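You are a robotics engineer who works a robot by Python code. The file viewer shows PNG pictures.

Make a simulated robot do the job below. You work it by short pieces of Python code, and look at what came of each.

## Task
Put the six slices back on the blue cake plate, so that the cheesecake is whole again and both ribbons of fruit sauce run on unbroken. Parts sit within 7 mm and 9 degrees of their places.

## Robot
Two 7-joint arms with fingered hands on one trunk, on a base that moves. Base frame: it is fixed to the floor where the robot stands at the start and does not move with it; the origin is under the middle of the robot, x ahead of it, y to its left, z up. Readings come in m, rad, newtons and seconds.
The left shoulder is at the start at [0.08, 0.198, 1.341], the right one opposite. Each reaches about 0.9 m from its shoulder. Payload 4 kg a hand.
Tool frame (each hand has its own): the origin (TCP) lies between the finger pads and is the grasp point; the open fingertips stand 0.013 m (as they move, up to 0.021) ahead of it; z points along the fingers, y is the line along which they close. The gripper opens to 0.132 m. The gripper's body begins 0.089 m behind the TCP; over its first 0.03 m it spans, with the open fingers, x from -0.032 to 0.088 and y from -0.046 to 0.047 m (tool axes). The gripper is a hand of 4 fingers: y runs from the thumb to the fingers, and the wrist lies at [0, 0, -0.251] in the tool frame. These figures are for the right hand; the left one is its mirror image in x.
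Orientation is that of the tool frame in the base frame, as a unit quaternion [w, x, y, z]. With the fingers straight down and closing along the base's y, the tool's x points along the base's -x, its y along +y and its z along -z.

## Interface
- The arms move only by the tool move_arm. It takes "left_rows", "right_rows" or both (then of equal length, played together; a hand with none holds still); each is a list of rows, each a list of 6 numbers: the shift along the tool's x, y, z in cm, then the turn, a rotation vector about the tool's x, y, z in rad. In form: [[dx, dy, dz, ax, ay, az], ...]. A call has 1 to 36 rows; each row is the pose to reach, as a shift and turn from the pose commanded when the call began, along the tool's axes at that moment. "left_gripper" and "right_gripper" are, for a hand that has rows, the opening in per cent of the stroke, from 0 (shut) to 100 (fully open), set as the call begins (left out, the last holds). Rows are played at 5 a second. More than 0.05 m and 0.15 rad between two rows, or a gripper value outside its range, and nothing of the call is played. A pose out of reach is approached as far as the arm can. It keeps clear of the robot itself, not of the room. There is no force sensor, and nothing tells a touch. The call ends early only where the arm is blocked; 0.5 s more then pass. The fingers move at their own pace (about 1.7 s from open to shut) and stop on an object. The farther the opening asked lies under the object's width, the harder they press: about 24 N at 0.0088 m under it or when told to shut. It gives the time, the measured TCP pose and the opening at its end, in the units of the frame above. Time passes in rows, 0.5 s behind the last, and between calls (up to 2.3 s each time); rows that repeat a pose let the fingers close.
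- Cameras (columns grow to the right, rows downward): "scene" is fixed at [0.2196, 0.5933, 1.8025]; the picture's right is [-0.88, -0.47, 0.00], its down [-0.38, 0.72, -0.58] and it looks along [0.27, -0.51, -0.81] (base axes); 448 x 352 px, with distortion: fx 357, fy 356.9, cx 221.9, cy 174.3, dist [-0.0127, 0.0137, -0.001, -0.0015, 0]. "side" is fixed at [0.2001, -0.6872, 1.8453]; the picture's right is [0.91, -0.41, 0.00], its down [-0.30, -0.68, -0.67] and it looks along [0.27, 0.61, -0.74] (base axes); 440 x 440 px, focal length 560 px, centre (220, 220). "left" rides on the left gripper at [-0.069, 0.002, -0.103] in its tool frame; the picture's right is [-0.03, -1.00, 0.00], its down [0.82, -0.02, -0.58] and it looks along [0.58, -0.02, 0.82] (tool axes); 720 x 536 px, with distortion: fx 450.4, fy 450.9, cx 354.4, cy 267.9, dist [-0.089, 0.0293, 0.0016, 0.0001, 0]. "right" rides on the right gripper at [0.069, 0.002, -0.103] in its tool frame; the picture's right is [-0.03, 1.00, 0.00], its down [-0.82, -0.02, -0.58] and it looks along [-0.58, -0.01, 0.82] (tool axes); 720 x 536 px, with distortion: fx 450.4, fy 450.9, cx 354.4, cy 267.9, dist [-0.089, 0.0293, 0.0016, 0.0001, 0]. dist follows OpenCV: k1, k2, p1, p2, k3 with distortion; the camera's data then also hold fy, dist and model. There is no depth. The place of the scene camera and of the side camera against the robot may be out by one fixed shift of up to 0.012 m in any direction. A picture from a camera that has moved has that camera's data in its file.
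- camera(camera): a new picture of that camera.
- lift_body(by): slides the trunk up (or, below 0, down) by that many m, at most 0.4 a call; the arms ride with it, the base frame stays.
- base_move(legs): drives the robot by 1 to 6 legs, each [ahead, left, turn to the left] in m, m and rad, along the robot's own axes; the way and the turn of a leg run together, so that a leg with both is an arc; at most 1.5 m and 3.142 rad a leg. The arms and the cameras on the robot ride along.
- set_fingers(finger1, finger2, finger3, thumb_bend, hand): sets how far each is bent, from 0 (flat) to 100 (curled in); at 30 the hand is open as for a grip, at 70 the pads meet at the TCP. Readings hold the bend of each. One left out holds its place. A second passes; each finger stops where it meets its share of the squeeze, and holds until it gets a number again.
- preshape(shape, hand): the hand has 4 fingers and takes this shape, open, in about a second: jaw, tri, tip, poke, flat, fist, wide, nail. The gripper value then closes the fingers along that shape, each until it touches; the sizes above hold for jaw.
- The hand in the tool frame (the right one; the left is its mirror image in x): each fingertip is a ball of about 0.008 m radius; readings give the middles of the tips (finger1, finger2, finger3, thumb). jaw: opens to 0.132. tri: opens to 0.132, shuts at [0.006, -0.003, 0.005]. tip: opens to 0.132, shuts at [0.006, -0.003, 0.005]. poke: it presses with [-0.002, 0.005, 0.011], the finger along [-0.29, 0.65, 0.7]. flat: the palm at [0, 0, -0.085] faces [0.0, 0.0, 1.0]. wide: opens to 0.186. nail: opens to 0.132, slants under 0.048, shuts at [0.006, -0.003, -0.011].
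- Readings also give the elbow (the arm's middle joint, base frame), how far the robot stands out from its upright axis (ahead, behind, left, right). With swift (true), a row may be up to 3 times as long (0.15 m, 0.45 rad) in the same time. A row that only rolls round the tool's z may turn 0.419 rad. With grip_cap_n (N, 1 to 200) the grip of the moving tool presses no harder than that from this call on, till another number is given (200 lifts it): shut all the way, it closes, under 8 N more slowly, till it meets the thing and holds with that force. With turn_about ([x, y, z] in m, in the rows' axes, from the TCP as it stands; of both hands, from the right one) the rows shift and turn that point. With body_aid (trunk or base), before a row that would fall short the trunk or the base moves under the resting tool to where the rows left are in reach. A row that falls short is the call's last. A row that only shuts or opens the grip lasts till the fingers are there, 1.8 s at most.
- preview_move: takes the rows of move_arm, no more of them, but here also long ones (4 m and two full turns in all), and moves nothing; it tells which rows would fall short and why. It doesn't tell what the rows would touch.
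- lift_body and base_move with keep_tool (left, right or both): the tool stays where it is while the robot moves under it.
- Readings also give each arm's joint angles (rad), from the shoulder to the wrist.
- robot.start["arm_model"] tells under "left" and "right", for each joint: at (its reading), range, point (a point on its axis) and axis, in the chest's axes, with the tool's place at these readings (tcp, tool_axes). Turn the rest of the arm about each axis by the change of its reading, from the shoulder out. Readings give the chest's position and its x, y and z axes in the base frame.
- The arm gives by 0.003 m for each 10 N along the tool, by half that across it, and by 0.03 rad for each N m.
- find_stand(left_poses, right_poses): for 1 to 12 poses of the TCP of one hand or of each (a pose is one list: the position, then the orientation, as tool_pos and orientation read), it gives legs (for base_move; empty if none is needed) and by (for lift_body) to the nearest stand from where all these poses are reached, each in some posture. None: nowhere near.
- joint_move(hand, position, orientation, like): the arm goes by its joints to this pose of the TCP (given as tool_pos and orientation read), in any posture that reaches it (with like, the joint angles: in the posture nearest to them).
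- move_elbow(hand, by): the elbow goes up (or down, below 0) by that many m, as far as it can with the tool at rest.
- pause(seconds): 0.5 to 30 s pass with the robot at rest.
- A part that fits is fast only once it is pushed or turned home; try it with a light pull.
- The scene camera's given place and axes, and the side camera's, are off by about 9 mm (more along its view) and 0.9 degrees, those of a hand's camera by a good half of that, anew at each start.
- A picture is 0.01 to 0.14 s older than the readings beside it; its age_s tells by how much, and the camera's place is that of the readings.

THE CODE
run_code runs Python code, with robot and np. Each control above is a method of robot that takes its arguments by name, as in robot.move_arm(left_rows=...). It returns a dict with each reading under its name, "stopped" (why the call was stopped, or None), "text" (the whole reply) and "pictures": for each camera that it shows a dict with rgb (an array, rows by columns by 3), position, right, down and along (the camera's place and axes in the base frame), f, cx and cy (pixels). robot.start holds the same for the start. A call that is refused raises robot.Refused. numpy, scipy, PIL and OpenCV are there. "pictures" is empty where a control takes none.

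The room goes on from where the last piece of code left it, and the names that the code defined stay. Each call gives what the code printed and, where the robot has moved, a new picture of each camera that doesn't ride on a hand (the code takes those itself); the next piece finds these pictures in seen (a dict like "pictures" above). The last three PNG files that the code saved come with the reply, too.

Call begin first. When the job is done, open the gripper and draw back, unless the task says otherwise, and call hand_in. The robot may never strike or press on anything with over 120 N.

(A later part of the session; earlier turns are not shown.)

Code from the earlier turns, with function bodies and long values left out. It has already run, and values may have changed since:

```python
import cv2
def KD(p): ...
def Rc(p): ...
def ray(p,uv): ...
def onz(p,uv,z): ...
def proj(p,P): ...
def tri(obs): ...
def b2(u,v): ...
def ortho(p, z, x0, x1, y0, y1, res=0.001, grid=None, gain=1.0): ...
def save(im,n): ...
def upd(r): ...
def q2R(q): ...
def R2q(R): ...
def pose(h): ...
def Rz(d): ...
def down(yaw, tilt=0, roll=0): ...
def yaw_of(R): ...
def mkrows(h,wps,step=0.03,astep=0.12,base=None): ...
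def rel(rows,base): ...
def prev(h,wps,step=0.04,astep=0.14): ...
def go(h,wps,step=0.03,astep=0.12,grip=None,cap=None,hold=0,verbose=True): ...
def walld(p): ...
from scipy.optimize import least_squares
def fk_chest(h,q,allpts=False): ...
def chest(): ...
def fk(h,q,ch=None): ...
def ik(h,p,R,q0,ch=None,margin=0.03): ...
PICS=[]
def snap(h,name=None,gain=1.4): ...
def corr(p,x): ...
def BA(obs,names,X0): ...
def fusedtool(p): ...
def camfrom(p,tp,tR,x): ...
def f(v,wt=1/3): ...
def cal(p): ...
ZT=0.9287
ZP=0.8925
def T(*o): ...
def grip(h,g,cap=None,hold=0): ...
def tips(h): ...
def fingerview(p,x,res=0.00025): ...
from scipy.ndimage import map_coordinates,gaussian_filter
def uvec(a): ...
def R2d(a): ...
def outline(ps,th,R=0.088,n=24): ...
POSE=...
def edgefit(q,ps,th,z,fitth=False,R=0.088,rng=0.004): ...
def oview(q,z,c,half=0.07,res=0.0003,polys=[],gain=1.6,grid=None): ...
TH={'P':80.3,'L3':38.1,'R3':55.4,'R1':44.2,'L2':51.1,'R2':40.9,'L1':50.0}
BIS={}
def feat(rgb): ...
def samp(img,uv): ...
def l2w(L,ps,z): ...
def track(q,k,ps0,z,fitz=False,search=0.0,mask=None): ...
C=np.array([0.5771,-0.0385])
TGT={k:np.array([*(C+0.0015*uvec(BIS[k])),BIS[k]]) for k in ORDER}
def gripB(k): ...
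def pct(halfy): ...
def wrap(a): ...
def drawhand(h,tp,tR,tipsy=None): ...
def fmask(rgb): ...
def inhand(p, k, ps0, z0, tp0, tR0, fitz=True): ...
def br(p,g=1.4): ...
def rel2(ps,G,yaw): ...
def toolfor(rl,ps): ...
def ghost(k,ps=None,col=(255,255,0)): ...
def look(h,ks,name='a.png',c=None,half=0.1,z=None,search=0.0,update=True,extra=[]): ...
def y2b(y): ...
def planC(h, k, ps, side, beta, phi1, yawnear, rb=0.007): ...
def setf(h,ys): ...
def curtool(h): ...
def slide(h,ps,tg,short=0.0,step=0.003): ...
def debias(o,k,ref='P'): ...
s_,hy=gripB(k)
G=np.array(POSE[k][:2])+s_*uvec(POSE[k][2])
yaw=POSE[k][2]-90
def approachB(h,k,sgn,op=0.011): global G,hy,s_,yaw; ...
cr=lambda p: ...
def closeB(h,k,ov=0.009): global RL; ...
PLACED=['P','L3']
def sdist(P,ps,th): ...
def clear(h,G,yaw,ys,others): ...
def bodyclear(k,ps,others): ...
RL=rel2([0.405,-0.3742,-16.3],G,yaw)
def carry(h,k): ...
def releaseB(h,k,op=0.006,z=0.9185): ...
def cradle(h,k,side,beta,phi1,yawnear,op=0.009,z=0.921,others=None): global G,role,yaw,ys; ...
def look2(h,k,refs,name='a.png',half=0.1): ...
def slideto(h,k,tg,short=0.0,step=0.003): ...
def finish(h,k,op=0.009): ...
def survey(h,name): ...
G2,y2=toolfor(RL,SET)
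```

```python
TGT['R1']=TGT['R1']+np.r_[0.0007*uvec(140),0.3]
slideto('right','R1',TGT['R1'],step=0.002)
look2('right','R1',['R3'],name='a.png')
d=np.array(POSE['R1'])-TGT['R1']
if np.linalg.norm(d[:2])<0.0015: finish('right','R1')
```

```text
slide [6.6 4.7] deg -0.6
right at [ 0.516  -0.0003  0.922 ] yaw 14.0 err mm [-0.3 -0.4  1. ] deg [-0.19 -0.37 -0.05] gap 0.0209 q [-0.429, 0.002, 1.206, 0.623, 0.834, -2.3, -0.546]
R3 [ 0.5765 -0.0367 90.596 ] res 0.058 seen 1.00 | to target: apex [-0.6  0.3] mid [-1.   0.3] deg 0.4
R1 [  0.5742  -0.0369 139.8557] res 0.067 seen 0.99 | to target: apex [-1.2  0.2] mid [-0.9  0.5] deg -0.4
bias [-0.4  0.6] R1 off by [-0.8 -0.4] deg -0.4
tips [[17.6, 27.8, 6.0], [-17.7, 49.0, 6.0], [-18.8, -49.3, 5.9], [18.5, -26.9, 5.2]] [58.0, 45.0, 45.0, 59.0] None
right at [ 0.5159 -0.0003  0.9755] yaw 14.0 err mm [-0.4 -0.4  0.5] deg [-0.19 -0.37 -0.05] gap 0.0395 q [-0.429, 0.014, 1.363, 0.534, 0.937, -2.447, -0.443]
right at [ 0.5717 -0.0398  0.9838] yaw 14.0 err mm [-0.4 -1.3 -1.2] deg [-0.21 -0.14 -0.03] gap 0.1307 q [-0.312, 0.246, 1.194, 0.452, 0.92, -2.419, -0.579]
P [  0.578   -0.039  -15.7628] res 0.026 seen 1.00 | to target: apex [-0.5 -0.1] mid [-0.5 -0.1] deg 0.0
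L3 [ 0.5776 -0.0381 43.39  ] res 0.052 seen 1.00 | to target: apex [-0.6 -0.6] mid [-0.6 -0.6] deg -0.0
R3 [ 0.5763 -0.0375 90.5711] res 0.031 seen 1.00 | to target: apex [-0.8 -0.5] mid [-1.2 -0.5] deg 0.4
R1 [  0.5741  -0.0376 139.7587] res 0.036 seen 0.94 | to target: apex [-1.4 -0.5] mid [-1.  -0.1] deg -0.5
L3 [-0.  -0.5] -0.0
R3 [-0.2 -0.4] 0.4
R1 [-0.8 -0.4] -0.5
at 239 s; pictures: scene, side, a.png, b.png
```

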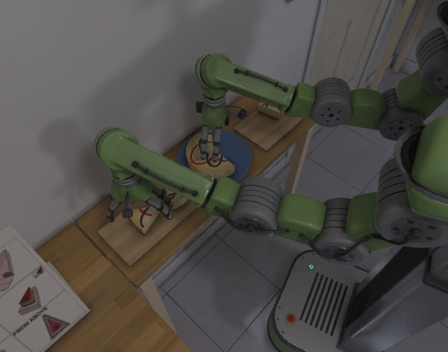

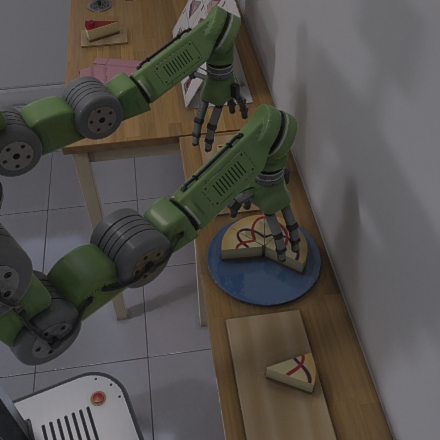

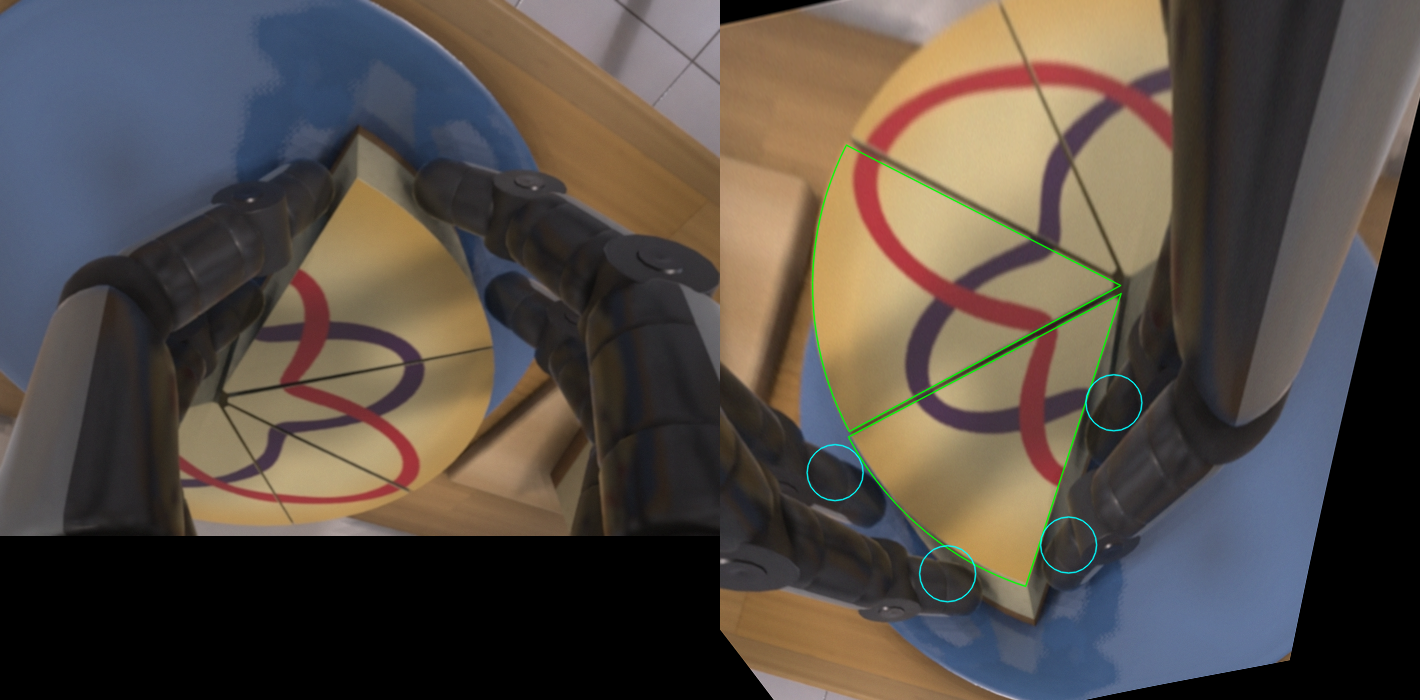

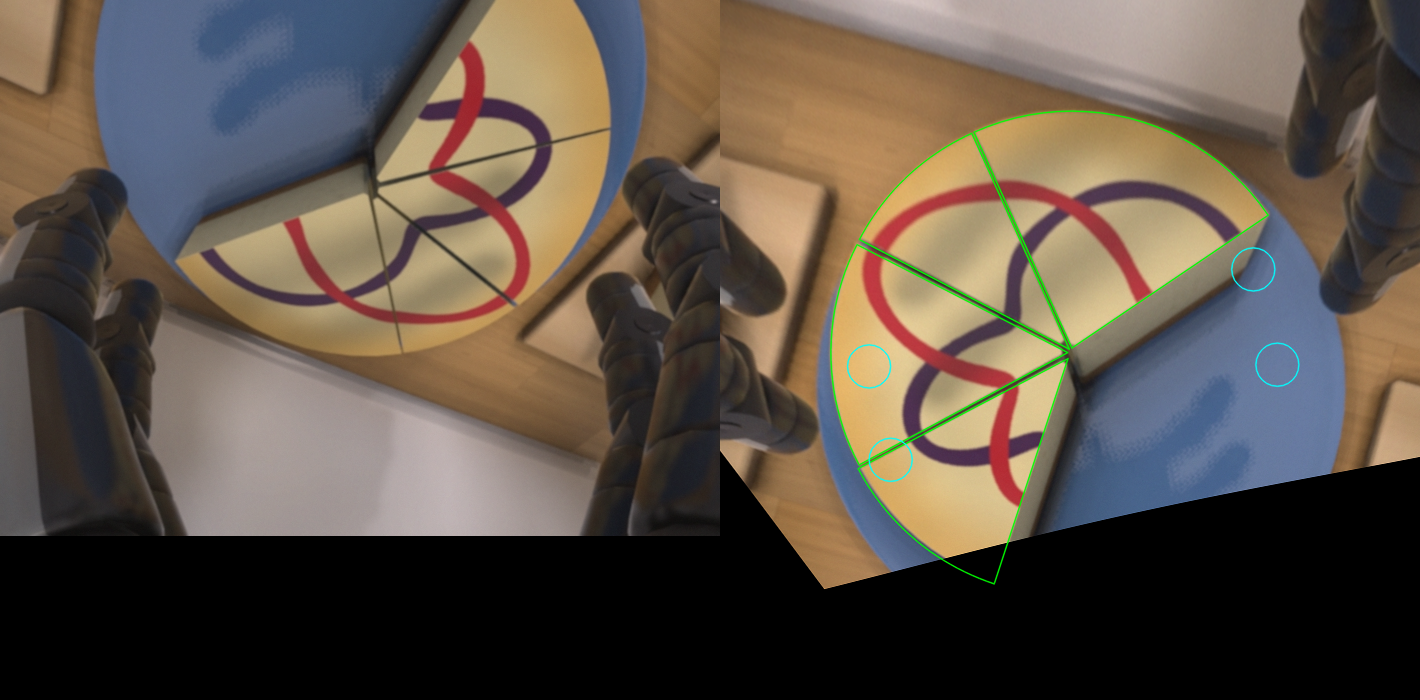

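```python
go('right',[([0.52,-0.2,0.995],down(0)),([0.45,-0.43,0.995],down(-15))])
go('left',[([0.61,0.17,0.99],down(80))])
approachB('left','L1',-1);print(tips('left').round(1).tolist(),clear('left',G,yaw,[hy+0.011]*4,['L2','L3','R3']))
```

```text
right at [ 0.451  -0.4291  0.9961] yaw -14.9 err mm [1.  0.9 1.1] deg [-0.16 -0.33  0.07] gap 0.1311 q [0.564, -0.187, 1.562, 0.625, 1.103, -2.646, -0.773]
left at [0.6099 0.1704 0.9902] yaw 80.2 err mm [-0.1  0.4  0.2] deg [0.   0.   0.18] gap 0.1312 q [-0.051, 0.346, 1.096, 0.475, 2.182, 2.468, -1.082]
left at [0.6045 0.1542 0.9613] yaw 71.8 err mm [ 0.8  1.3 -0.7] deg [ 0.03  0.16 -0.18] gap 0.0908 q [-0.084, 0.302, 1.063, 0.51, 2.236, 2.393, -1.14]
L1 [  0.6575   0.1344 161.9173] res 0.023 seen 1.00 | to target: apex [ 80.2 174.4] mid [ 18.2 247.1] deg -117.1
left at [0.6038 0.1532 0.9192] yaw 71.9 err mm [0.4 0.8 0.2] deg [ 0.  0. -0.] gap 0.0807 q [-0.086, 0.288, 0.948, 0.572, 2.316, 2.276, -1.056]
L1 [  0.6567   0.1352 161.7716] res 0.036 seen 0.99 | to target: apex [ 79.3 175.2] mid [ 17.3 248. ] deg -117.3
[[-17.5, 48.5, 6.3], [18.3, 48.2, 4.9], [17.8, -47.7, 4.9], [-19.1, -48.2, 4.0]] [53.9 82.4 74.8 58.2]
at 249 s; pictures: scene, side, a.png, b.png
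```

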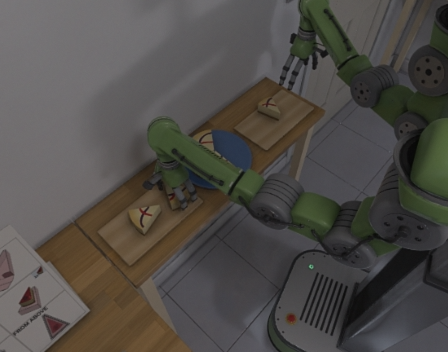

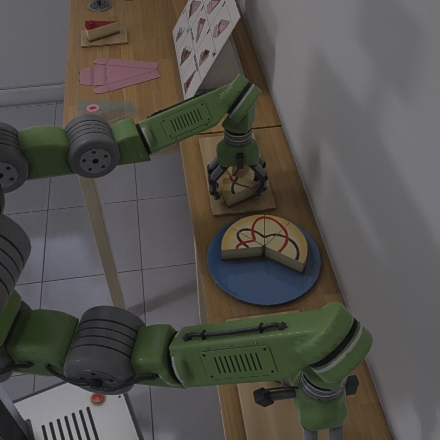

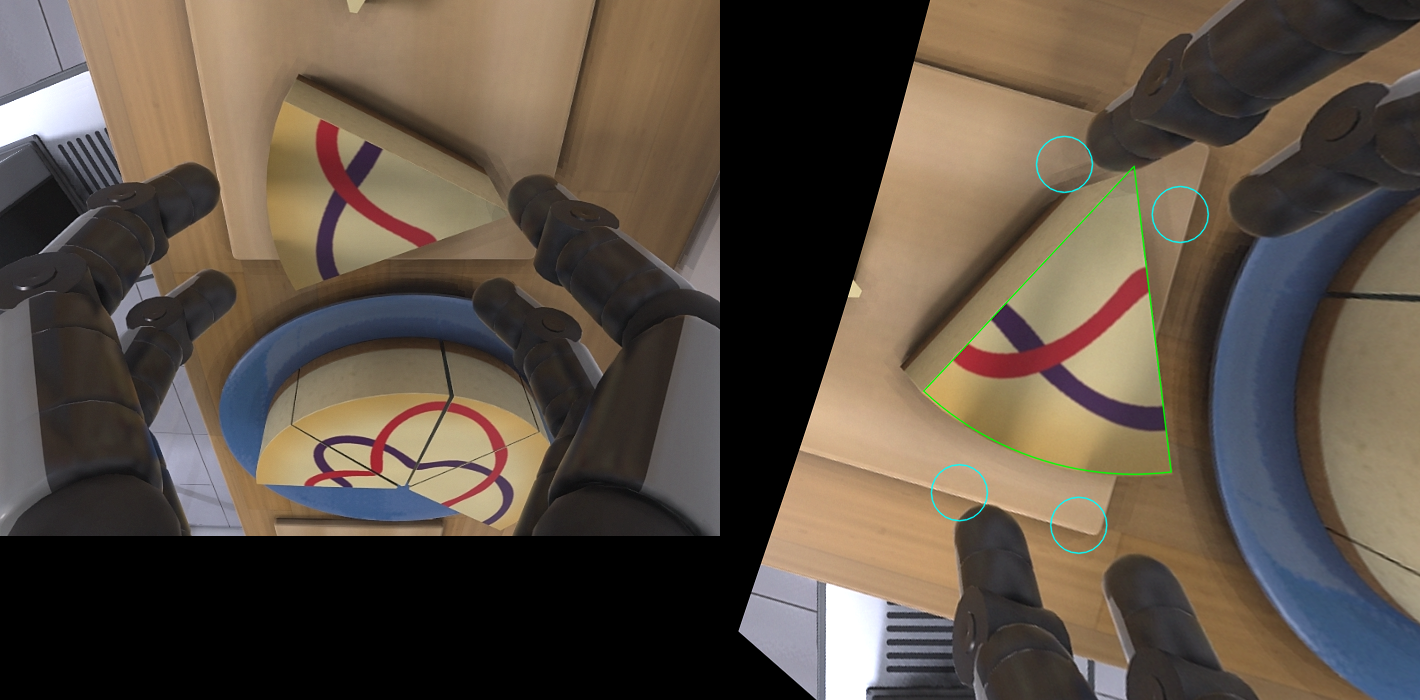

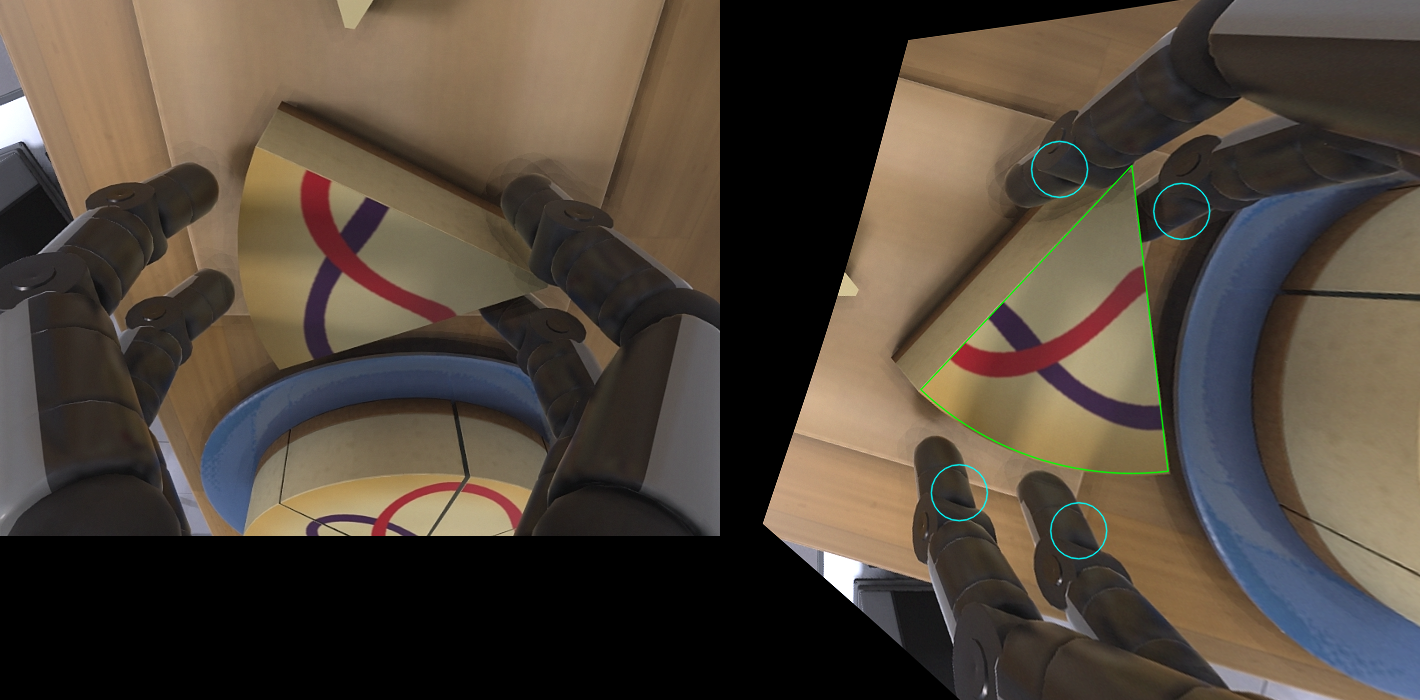

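```python
a=cv2.resize(br(PICS[-1],2.0)[320:536,170:570],None,fx=3.4,fy=3.4,interpolation=cv2.INTER_CUBIC)
b=cv2.resize(br(PICS[-2],2.0)[280:496,190:590],None,fx=3.4,fy=3.4,interpolation=cv2.INTER_CUBIC)
save(np.vstack([a,b]),'a.png')
# plate outline in all views: fit the circle's height
pts=[]
for i in(2,3,4,5,6,7,14,15,16,17,18,19):
    q=cal(PICS[i]);im=gaussian_filter(PICS[i]['rgb'].astype(float),(1,1,0))
    m=((im[...,2]-im[...,0])>8).astype(np.uint8)
    n,lab,st,_=cv2.connectedComponentsWithStats(m);m=(lab==1+np.argmax(st[1:,4])).astype(np.uint8)
    c=max(cv2.findContours(m,cv2.RETR_EXTERNAL,cv2.CHAIN_APPROX_NONE)[0],key=len)[::4,0]
    P=onz(q,c,ZP)[:,:2];r=np.linalg.norm(P-C,axis=1);c=c[(r>0.115)&(r<0.127)];pts.append((np.array(q['position']),ray(q,c)))
def f(v): return np.concatenate([np.linalg.norm((o+d*((v[2]-o[2])/d[:,2:3]))[:,:2]-v[:2],axis=1)-v[3] for o,d in pts])*1000
s=least_squares(f,[*C,ZP,0.12],loss='cauchy',f_scale=0.7,x_scale=0.001);print(s.x,np.median(abs(s.fun)))
```

```text
[ 0.5777 -0.0388  0.8905  0.1215] 0.4584342586259893
at 249 s; pictures: a.png
```

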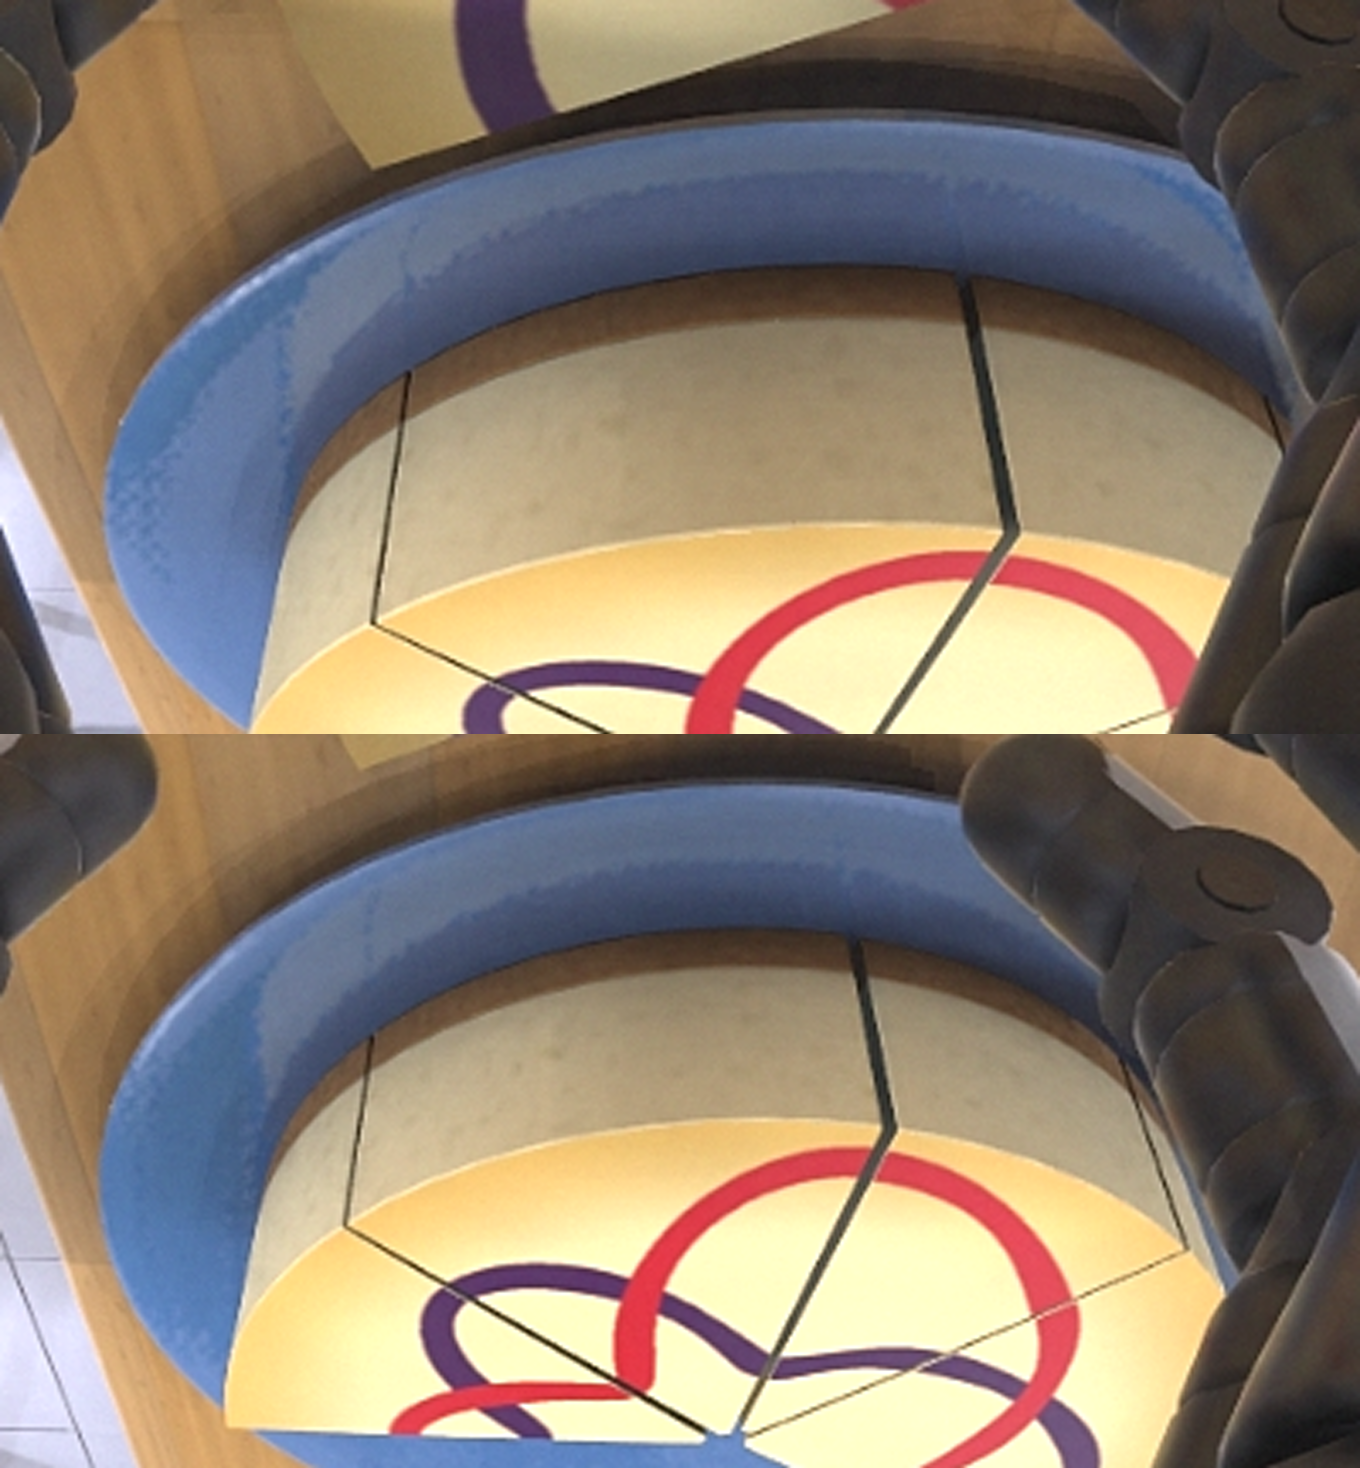

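```python
cr=lambda p:cv2.resize(br(p,1.7)[50:410,150:600],None,fx=1.5,fy=1.5,interpolation=cv2.INTER_CUBIC)
closeB('left','L1')
SET=TGT['L1']+np.r_[0.033*uvec(BIS['L1']+TH['L1']/2-80),0]
G2,y2=toolfor(RL,SET);print(G2,y2,clear('left',G2,y2,[hy+0.007]*4,PLACED+['R2']),bodyclear('L1',SET,PLACED))
print(prev('left',[([*G,0.98],down(yaw)),([*G2,0.98],down(y2)),([*G2,0.919],down(y2))]))
```

```text
closed [ 31.1  31.4 -30.2 -31.6] cmd 28.465644661536455
left at [0.6044 0.152  0.9302] yaw 71.9 err mm [ 1.  -0.4 -0.8] deg [ 0.  0. -0.] gap 0.0477 q [-0.086, 0.288, 0.979, 0.562, 2.293, 2.309, -1.079]
[ 31.1  30.4 -30.2 -30.5]
[ 31.1  30.4 -30.2 -30.5]
(array([  0.6599,   0.1331, 162.2785]), np.float64(0.928), np.float64(0.07519284996662963), np.float64(0.9134279730044217))
(array([  0.6602,   0.1334, 162.5339]), np.float64(0.928), np.float64(0.08105123692284422), np.float64(0.8850360716779149))
(array([  0.6602,   0.1333, 162.5215]), np.float64(0.928), np.float64(0.08147111534389066), np.float64(0.8803816616243891))
[ 0.5619 -0.1222] 188.45730102719685 [87.4 57.8  8.2 28.1] {'P': 34.1, 'L3': 35.0, 'R3': 34.6, 'R1': 30.7}
every row is in reach
left fingertips at the last pose, as now bent (base frame): [[0.549, -0.155, 0.914], [0.584, -0.149, 0.914], [0.576, -0.09, 0.914], [0.539, -0.094, 0.914]]
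at 260 s; pictures: scene, side, a.png
```

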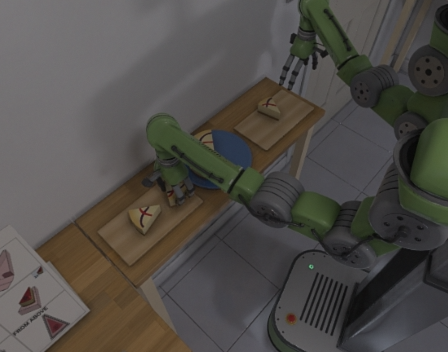

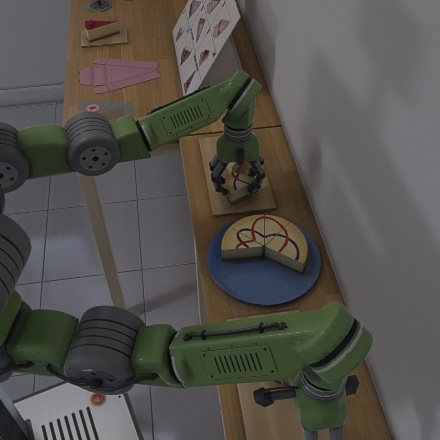

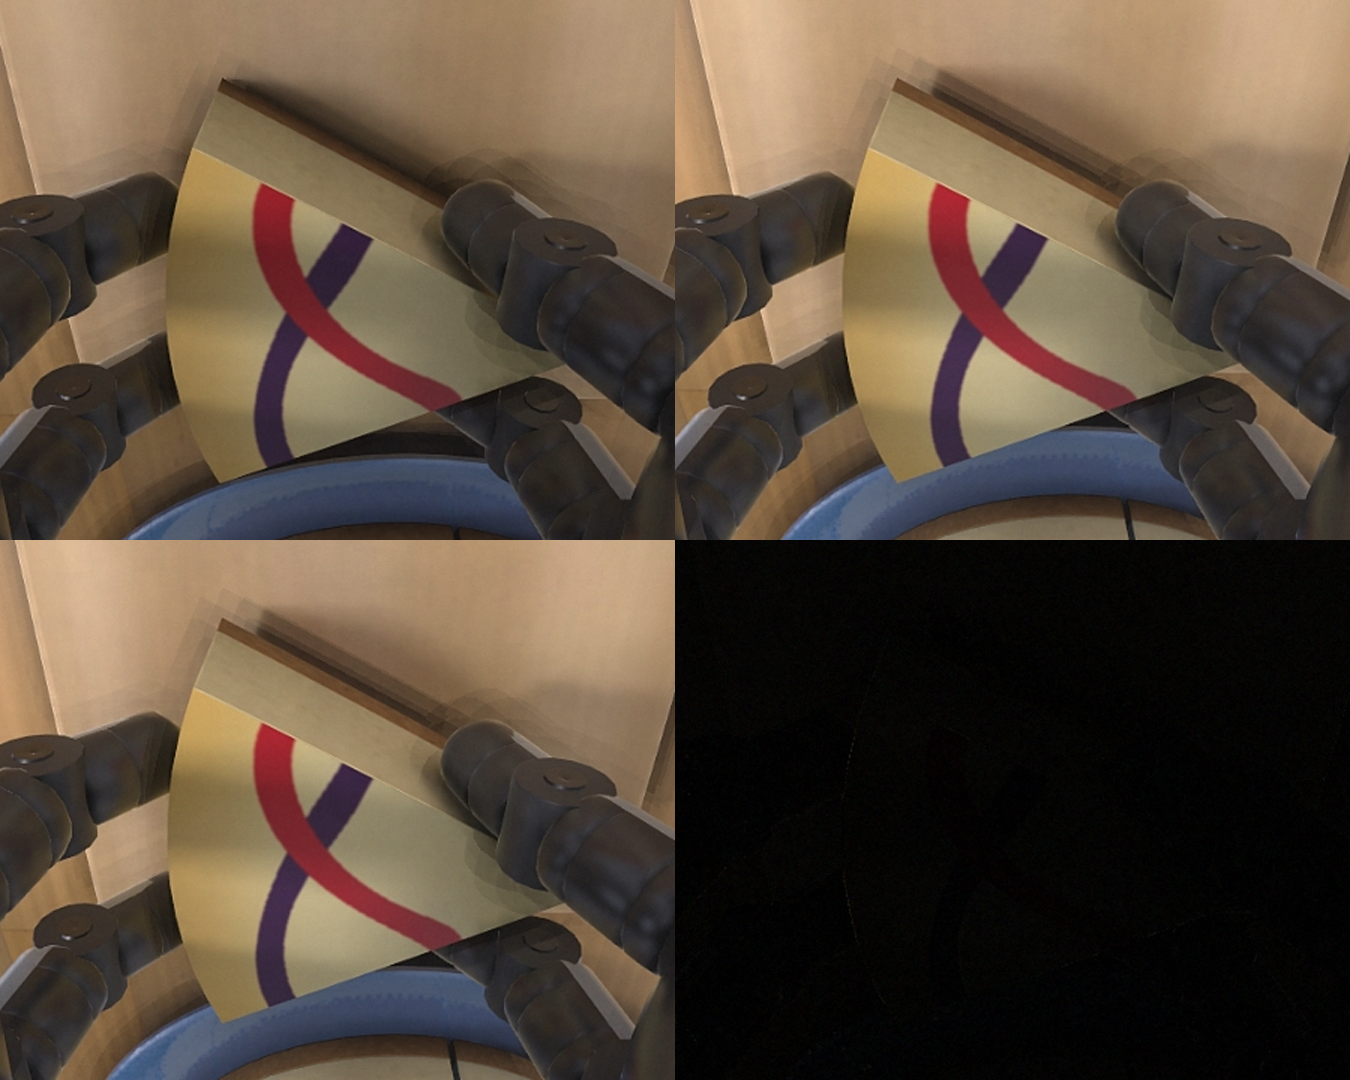

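```python
p0=carry('left','L1')
go('left',[([*G2,0.94],down(y2))],step=0.008)
releaseB('left','L1',op=0.007)
```

```text
left at [0.605  0.1536 0.9809] yaw 71.9 err mm [1.6 1.2 0.9] deg [ 0.  0. -0.] gap 0.0473 q [-0.084, 0.311, 1.107, 0.487, 2.196, 2.449, -1.178]
left at [ 0.5624 -0.1223  0.9801] yaw -171.5 err mm [ 0.5 -0.1  0.1] deg [-0.47  0.08  0.03] gap 0.0477 q [-0.583, 0.747, 0.33, 0.901, 2.091, 2.592, 1.248]
[ 31.1  30.2 -30.2 -30.5] (array([  0.6604,   0.1337, 162.6327]), np.float64(0.928), np.float64(0.1057192734969087), np.float64(0.8724691645333954))
left at [ 0.563  -0.1221  0.9386] yaw -171.6 err mm [ 1.1  0.1 -1.4] deg [-0.47  0.08 -0.08] gap 0.0477 q [-0.583, 0.754, 0.215, 0.93, 2.218, 2.426, 1.374]
left at [ 0.5628 -0.1222  0.923 ] yaw -171.5 err mm [ 0.9  0.  -1. ] deg [-0.34 -0.03  0.03] gap 0.0477 q [-0.583, 0.759, 0.173, 0.927, 2.269, 2.354, 1.424]
left at [ 0.5624 -0.1218  0.92  ] yaw -171.6 err mm [0.5 0.4 1.5] deg [-0.35  0.09 -0.08] gap 0.0477 q [-0.583, 0.757, 0.164, 0.93, 2.283, 2.337, 1.436]
[ 43.6  44.2 -45.3 -45. ]
left at [ 0.5622 -0.122   0.9241] yaw -171.5 err mm [ 0.3  0.2 -0.4] deg [-0.34 -0.03  0.03] gap 0.0722 q [-0.583, 0.754, 0.178, 0.932, 2.265, 2.36, 1.422]
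(array([  0.5537,  -0.0619, 279.4991]), np.float64(0.9287), np.float64(0.10678429998610107), np.float64(0.8226669769606703))
(array([  0.5534,  -0.0622, 279.4838]), np.float64(0.9287), np.float64(0.07240315974190807), np.float64(0.8941121712822899))
(array([  0.5532,  -0.0625, 279.5304]), np.float64(0.9287), np.float64(0.07331872771539154), np.float64(0.8831743076565045))
at 276 s; pictures: scene, side, a.png
```

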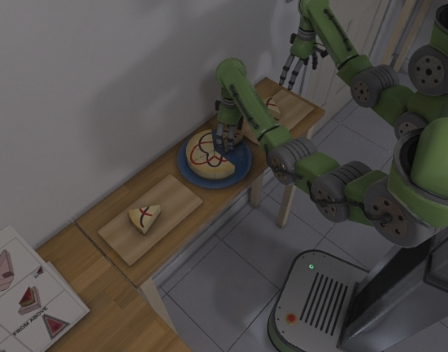

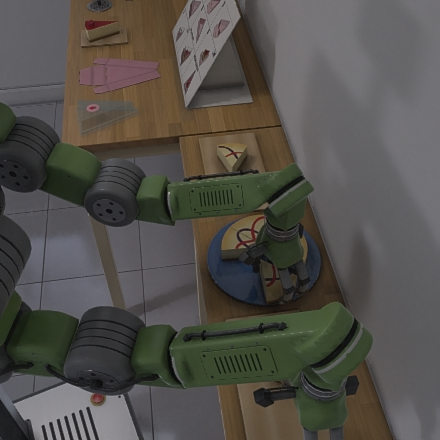

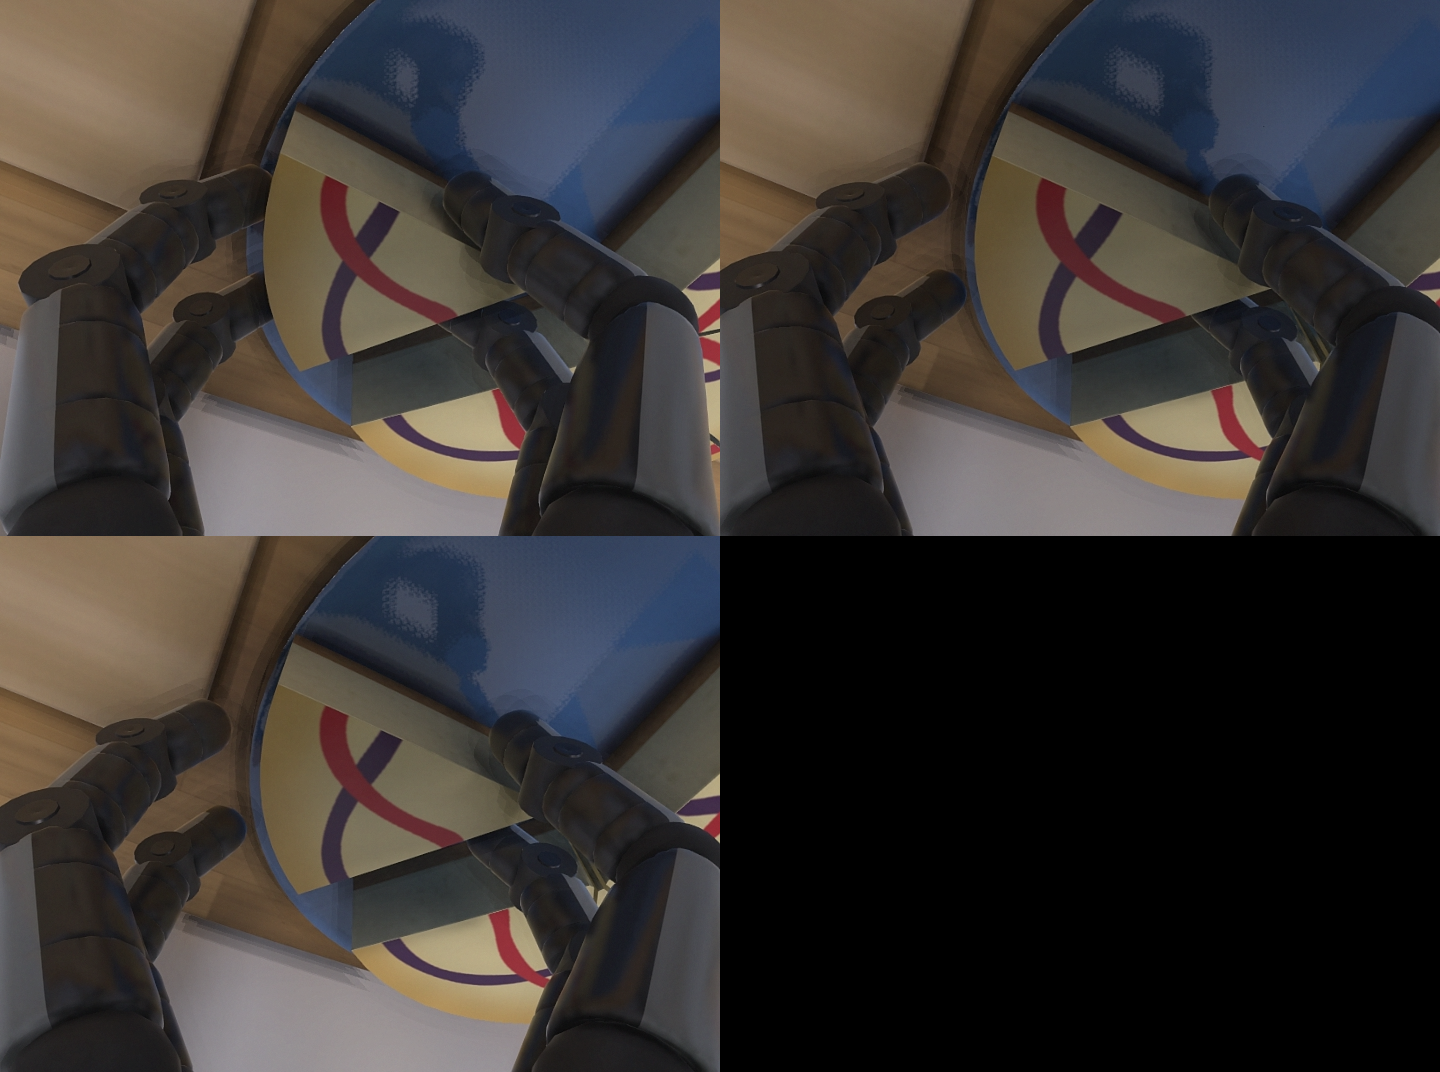

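```python
POSE['L1']=[0.5533,-0.0623,279.5]
go('left',[([*G2,0.962],down(y2))],step=0.008,cap=200)
cradle('left','L1',-1,14,6,228)
```

```text
left at [ 0.5623 -0.1214  0.9614] yaw -171.6 err mm [ 0.4  0.8 -0.6] deg [-0.34 -0.03 -0.08] gap 0.0722 q [-0.583, 0.75, 0.271, 0.922, 2.152, 2.515, 1.307]
G [ 0.5552 -0.1314] yaw 228.5 phi,t [(np.float64(6.0), np.float64(32.7)), (np.float64(32.1), np.float64(72.8))] tips [18.6 42.1 39.1 21.6] ['rim2', 'rim1', 'face1', 'face2']
left at [ 0.5559 -0.1319  0.9622] yaw -131.3 err mm [ 0.7 -0.5  0.2] deg [-0.07 -0.41  0.17] gap 0.0722 q [-0.607, 0.789, 0.175, 0.998, 2.114, 2.552, 1.998]
tips [[-17.8, 28.0, 5.8], [17.7, 52.2, 4.7], [18.0, -49.1, 4.4], [-17.9, -31.2, 5.0]] [58.0, 43.0, 45.0, 56.0] None
P [  0.5793  -0.0397 -15.834 ] res 0.065 seen 0.96 | to target: apex [ 0.8 -0.8] mid [ 0.8 -0.8] deg -0.0
L1 [  0.5539  -0.0622 278.757 ] res 0.053 seen 0.96 | to target: apex [-23.4 -22.3] mid [-23.7 -22.3] deg -0.3
G [ 0.5549 -0.1313] yaw 227.8 phi,t [(np.float64(6.0), np.float64(32.7)), (np.float64(32.1), np.float64(72.8))] tips [18.6 42.1 39.1 21.6] ['rim2', 'rim1', 'face1', 'face2']
clear now [72.  38.1 42.8 82.9] at end [39.3  7.  16.2 54.6] tips [[-17.8, 28.0, 5.8], [17.7, 52.2, 4.7], [18.0, -49.1, 4.4], [-17.9, -31.2, 5.0]]
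left at [ 0.5559 -0.1311  0.9214] yaw -132.1 err mm [1.  0.2 0.4] deg [-0.01 -0.26  0.14] gap 0.0445 q [-0.606, 0.789, 0.082, 0.998, 2.248, 2.374, 2.121]
tips [[-18.0, 20.4, 5.0], [18.1, 43.3, 4.7], [18.3, -42.6, 4.5], [-18.2, -22.8, 4.5]] [63.0, 49.0, 50.0, 61.0] None
P [  0.5798  -0.0396 -15.9026] res 0.065 seen 0.92 | to target: apex [ 1.3 -0.7] mid [ 1.2 -0.8] deg -0.1
L1 [  0.5545  -0.0623 278.482 ] res 0.071 seen 0.92 | to target: apex [-22.8 -22.3] mid [-23.4 -22.4] deg -0.6
at 284 s; pictures: scene, side, a.png, b.png
```

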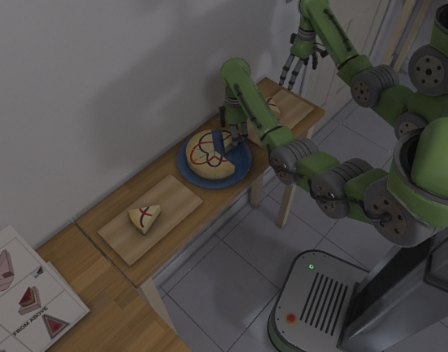

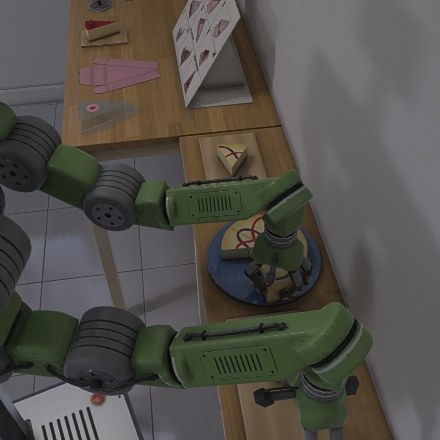

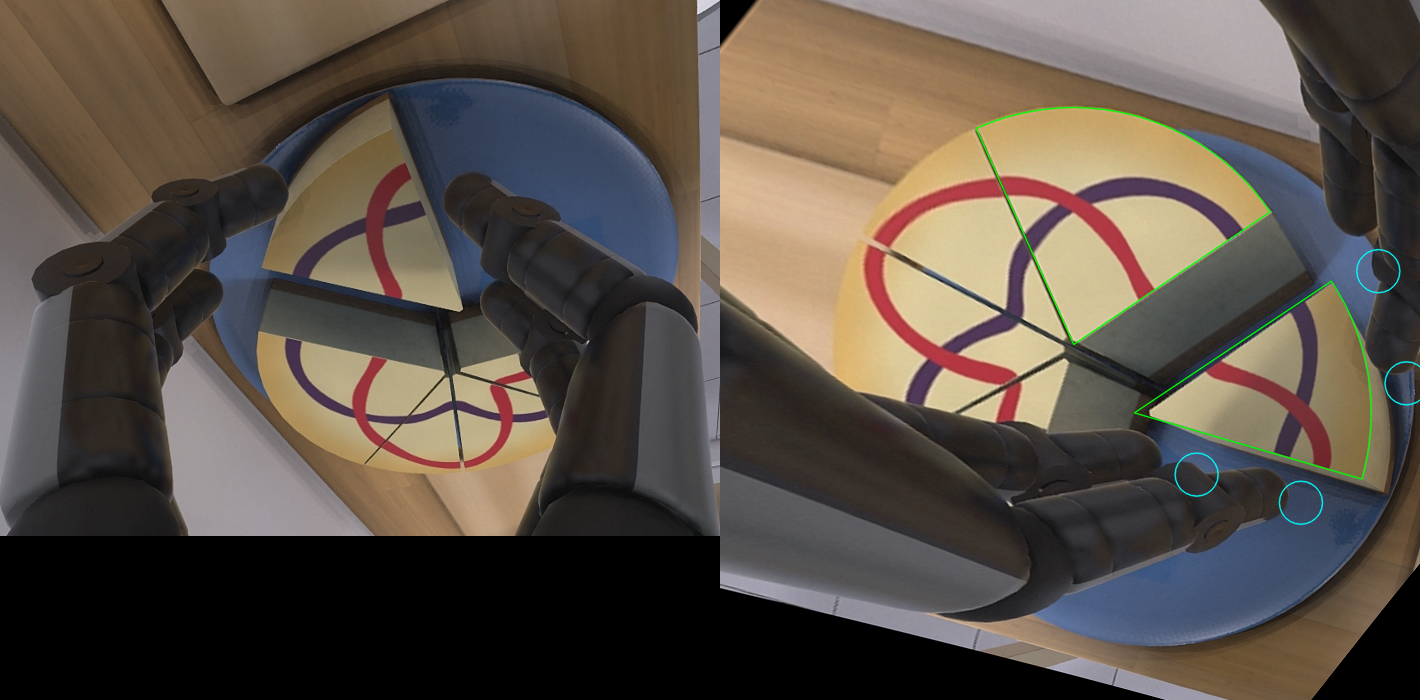

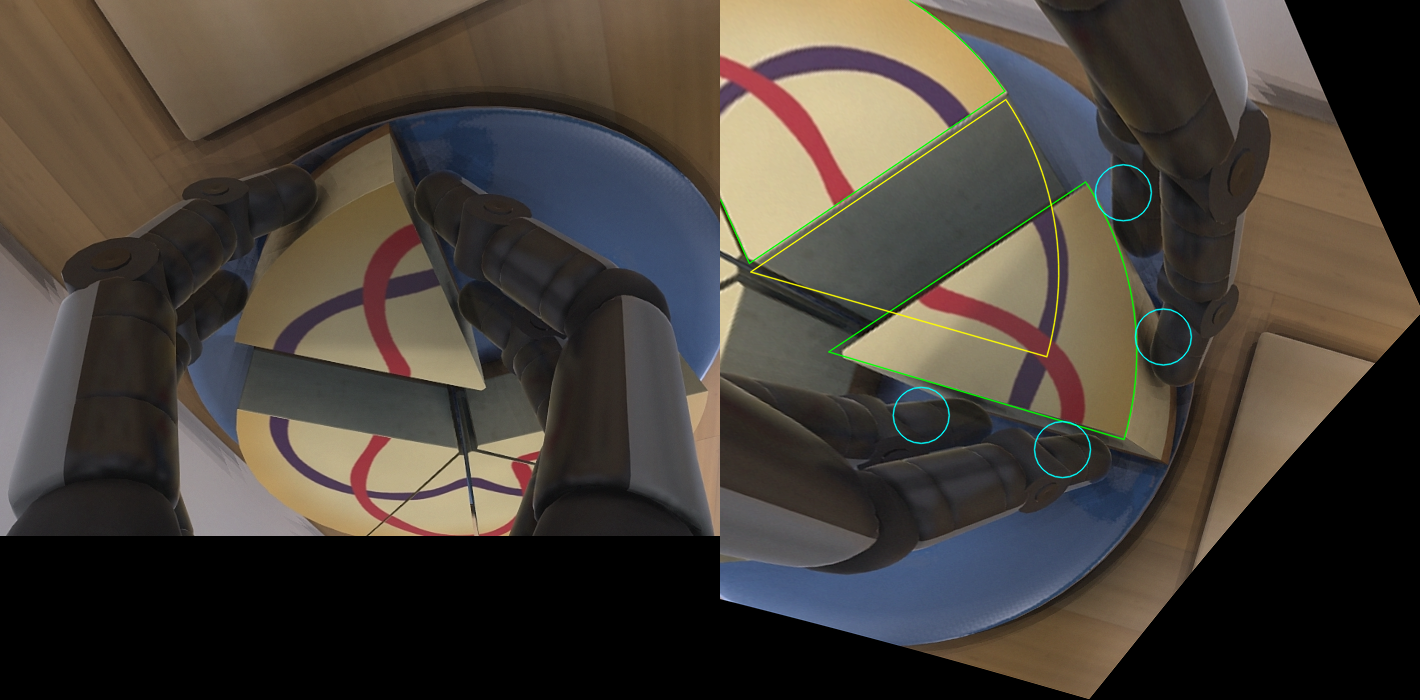

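```python
slideto('left','L1',TGT['L1'],short=0.007)
look2('left','L1',['P'])
q=cal(PICS[-1]);print(edgefit(q,POSE['L1'],TH['L1'],ZT,rng=0.002))
```

```text
slide [18.4 17.5] deg 0.6
left at [ 0.5732 -0.1144  0.9198] yaw -131.6 err mm [-0.1 -0.5 -1.2] deg [ 0.05 -0.1   0.09] gap 0.0278 q [-0.564, 0.826, 0.063, 0.958, 2.278, 2.334, 2.117]
P [  0.579   -0.0399 -15.7438] res 0.072 seen 0.96 | to target: apex [ 0.5 -1. ] mid [ 0.5 -1. ] deg 0.1
L1 [  0.5702  -0.0456 279.5027] res 0.062 seen 0.92 | to target: apex [-7.1 -5.6] mid [-6.7 -5.5] deg 0.5
bias [ 0.5 -0.9] L1 off by [-7.6 -4.7] deg 0.5
(array([  0.5701,  -0.0458, 279.7467,  50.    ,   0.088 ]), np.float64(0.0468841402206098), np.int64(20))
at 287 s; pictures: scene, side, a.png
```

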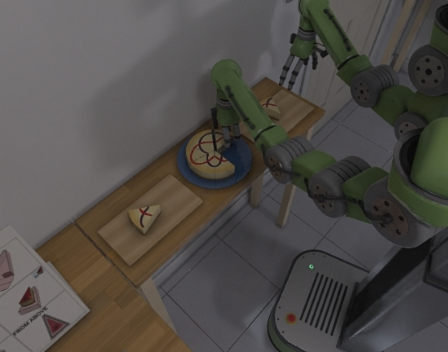

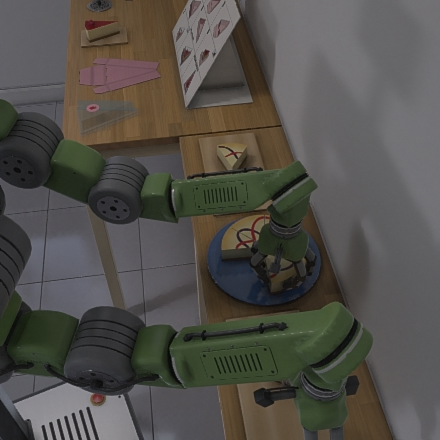

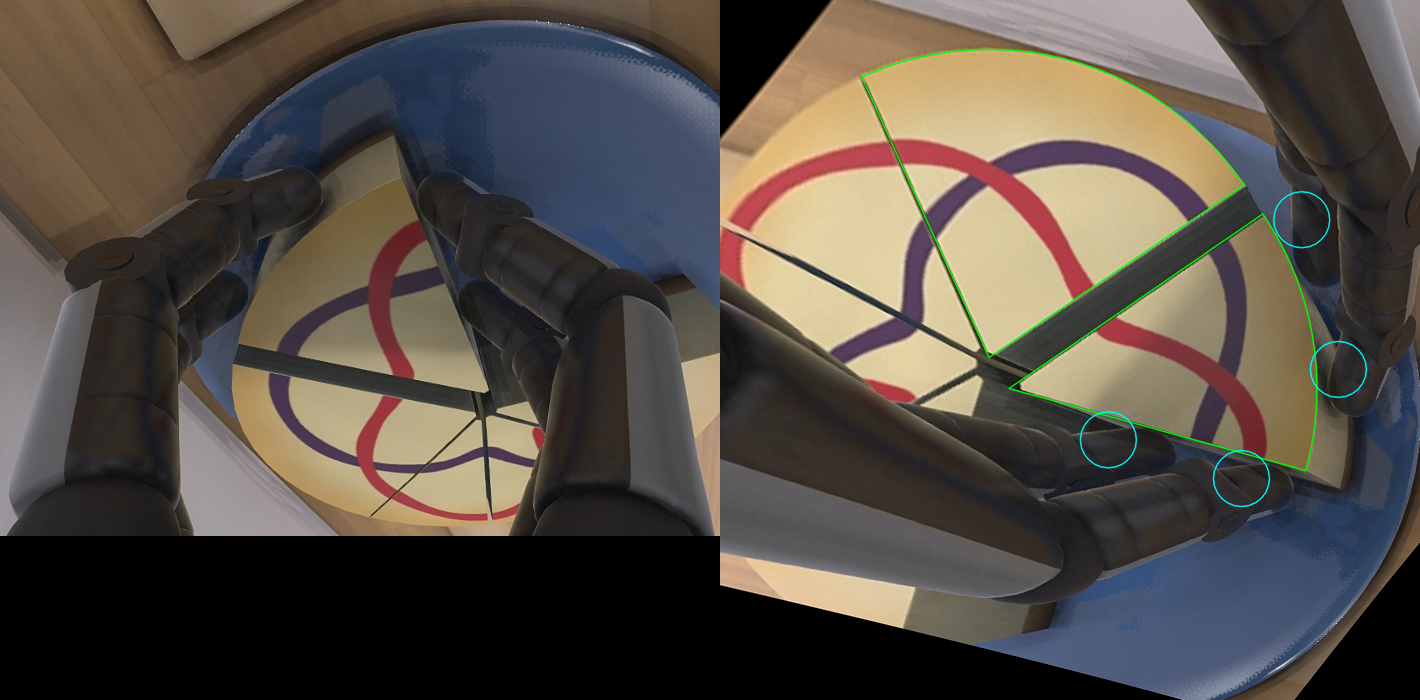

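```python
slideto('left','L1',TGT['L1'],step=0.002)
look2('left','L1',['P'],name='a.png')
d=np.array(POSE['L1'])-TGT['L1']
if np.linalg.norm(d[:2])<0.0015: finish('left','L1')
```

```text
slide [7.1 4.7] deg -0.5
left at [ 0.5808 -0.1086  0.9201] yaw -132.2 err mm [ 0.4  0.6 -0.9] deg [ 0.05 -0.1  -0.08] gap 0.0277 q [-0.55, 0.848, 0.051, 0.934, 2.292, 2.311, 2.11]
P [  0.5794  -0.0398 -15.796 ] res 0.075 seen 1.00 | to target: apex [ 0.8 -0.9] mid [ 0.8 -0.9] deg 0.0
L1 [  0.5776  -0.0409 280.0915] res 0.056 seen 0.96 | to target: apex [ 0.3 -0.9] mid [ 1.3 -0.8] deg 1.0
bias [ 0.8 -0.8] L1 off by [-0.5 -0.1] deg 1.0
tips [[-18.0, 28.1, 5.2], [18.1, 52.2, 3.9], [18.0, -49.8, 5.7], [-18.1, -31.1, 5.3]] [58.0, 43.0, 45.0, 56.0] None
left at [ 0.5803 -0.1096  0.975 ] yaw -132.2 err mm [-0.1 -0.4  0. ] deg [ 0.09 -0.21 -0.08] gap 0.0444 q [-0.552, 0.838, 0.176, 0.942, 2.117, 2.548, 1.936]
left at [ 0.5722 -0.0392  0.9861] yaw -132.2 err mm [ 0.1 -0.7  1.1] deg [ 0.05 -0.1  -0.08] gap 0.1314 q [-0.449, 0.572, 0.463, 1.007, 1.92, 2.78, 1.635]
P [  0.5806  -0.039  -15.7588] res 0.071 seen 0.99 | to target: apex [ 2.1 -0.1] mid [ 2.1 -0. ] deg 0.0
L3 [ 0.5801 -0.0376 42.9875] res 0.008 seen 1.00 | to target: apex [ 1.9 -0.1] mid [ 2.2 -0.4] deg -0.4
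R3 [ 0.5783 -0.037  90.4524] res 0.036 seen 1.00 | to target: apex [1.2 0. ] mid [0.9 0. ] deg 0.3
R1 [  0.5756  -0.0373 139.6649] res 0.047 seen 1.00 | to target: apex [ 0.2 -0.2] mid [0.6 0.2] deg -0.6
L1 [  0.5787  -0.0406 279.7545] res 0.025 seen 0.94 | to target: apex [ 1.3 -0.6] mid [ 2.  -0.5] deg 0.7
L3 [-0.1 -0. ] -0.4
R3 [-0.8  0.1] 0.3
R1 [-1.8 -0.1] -0.6
L1 [-0.7 -0.5] 0.7
at 293 s; pictures: scene, side, a.png, b.png
```

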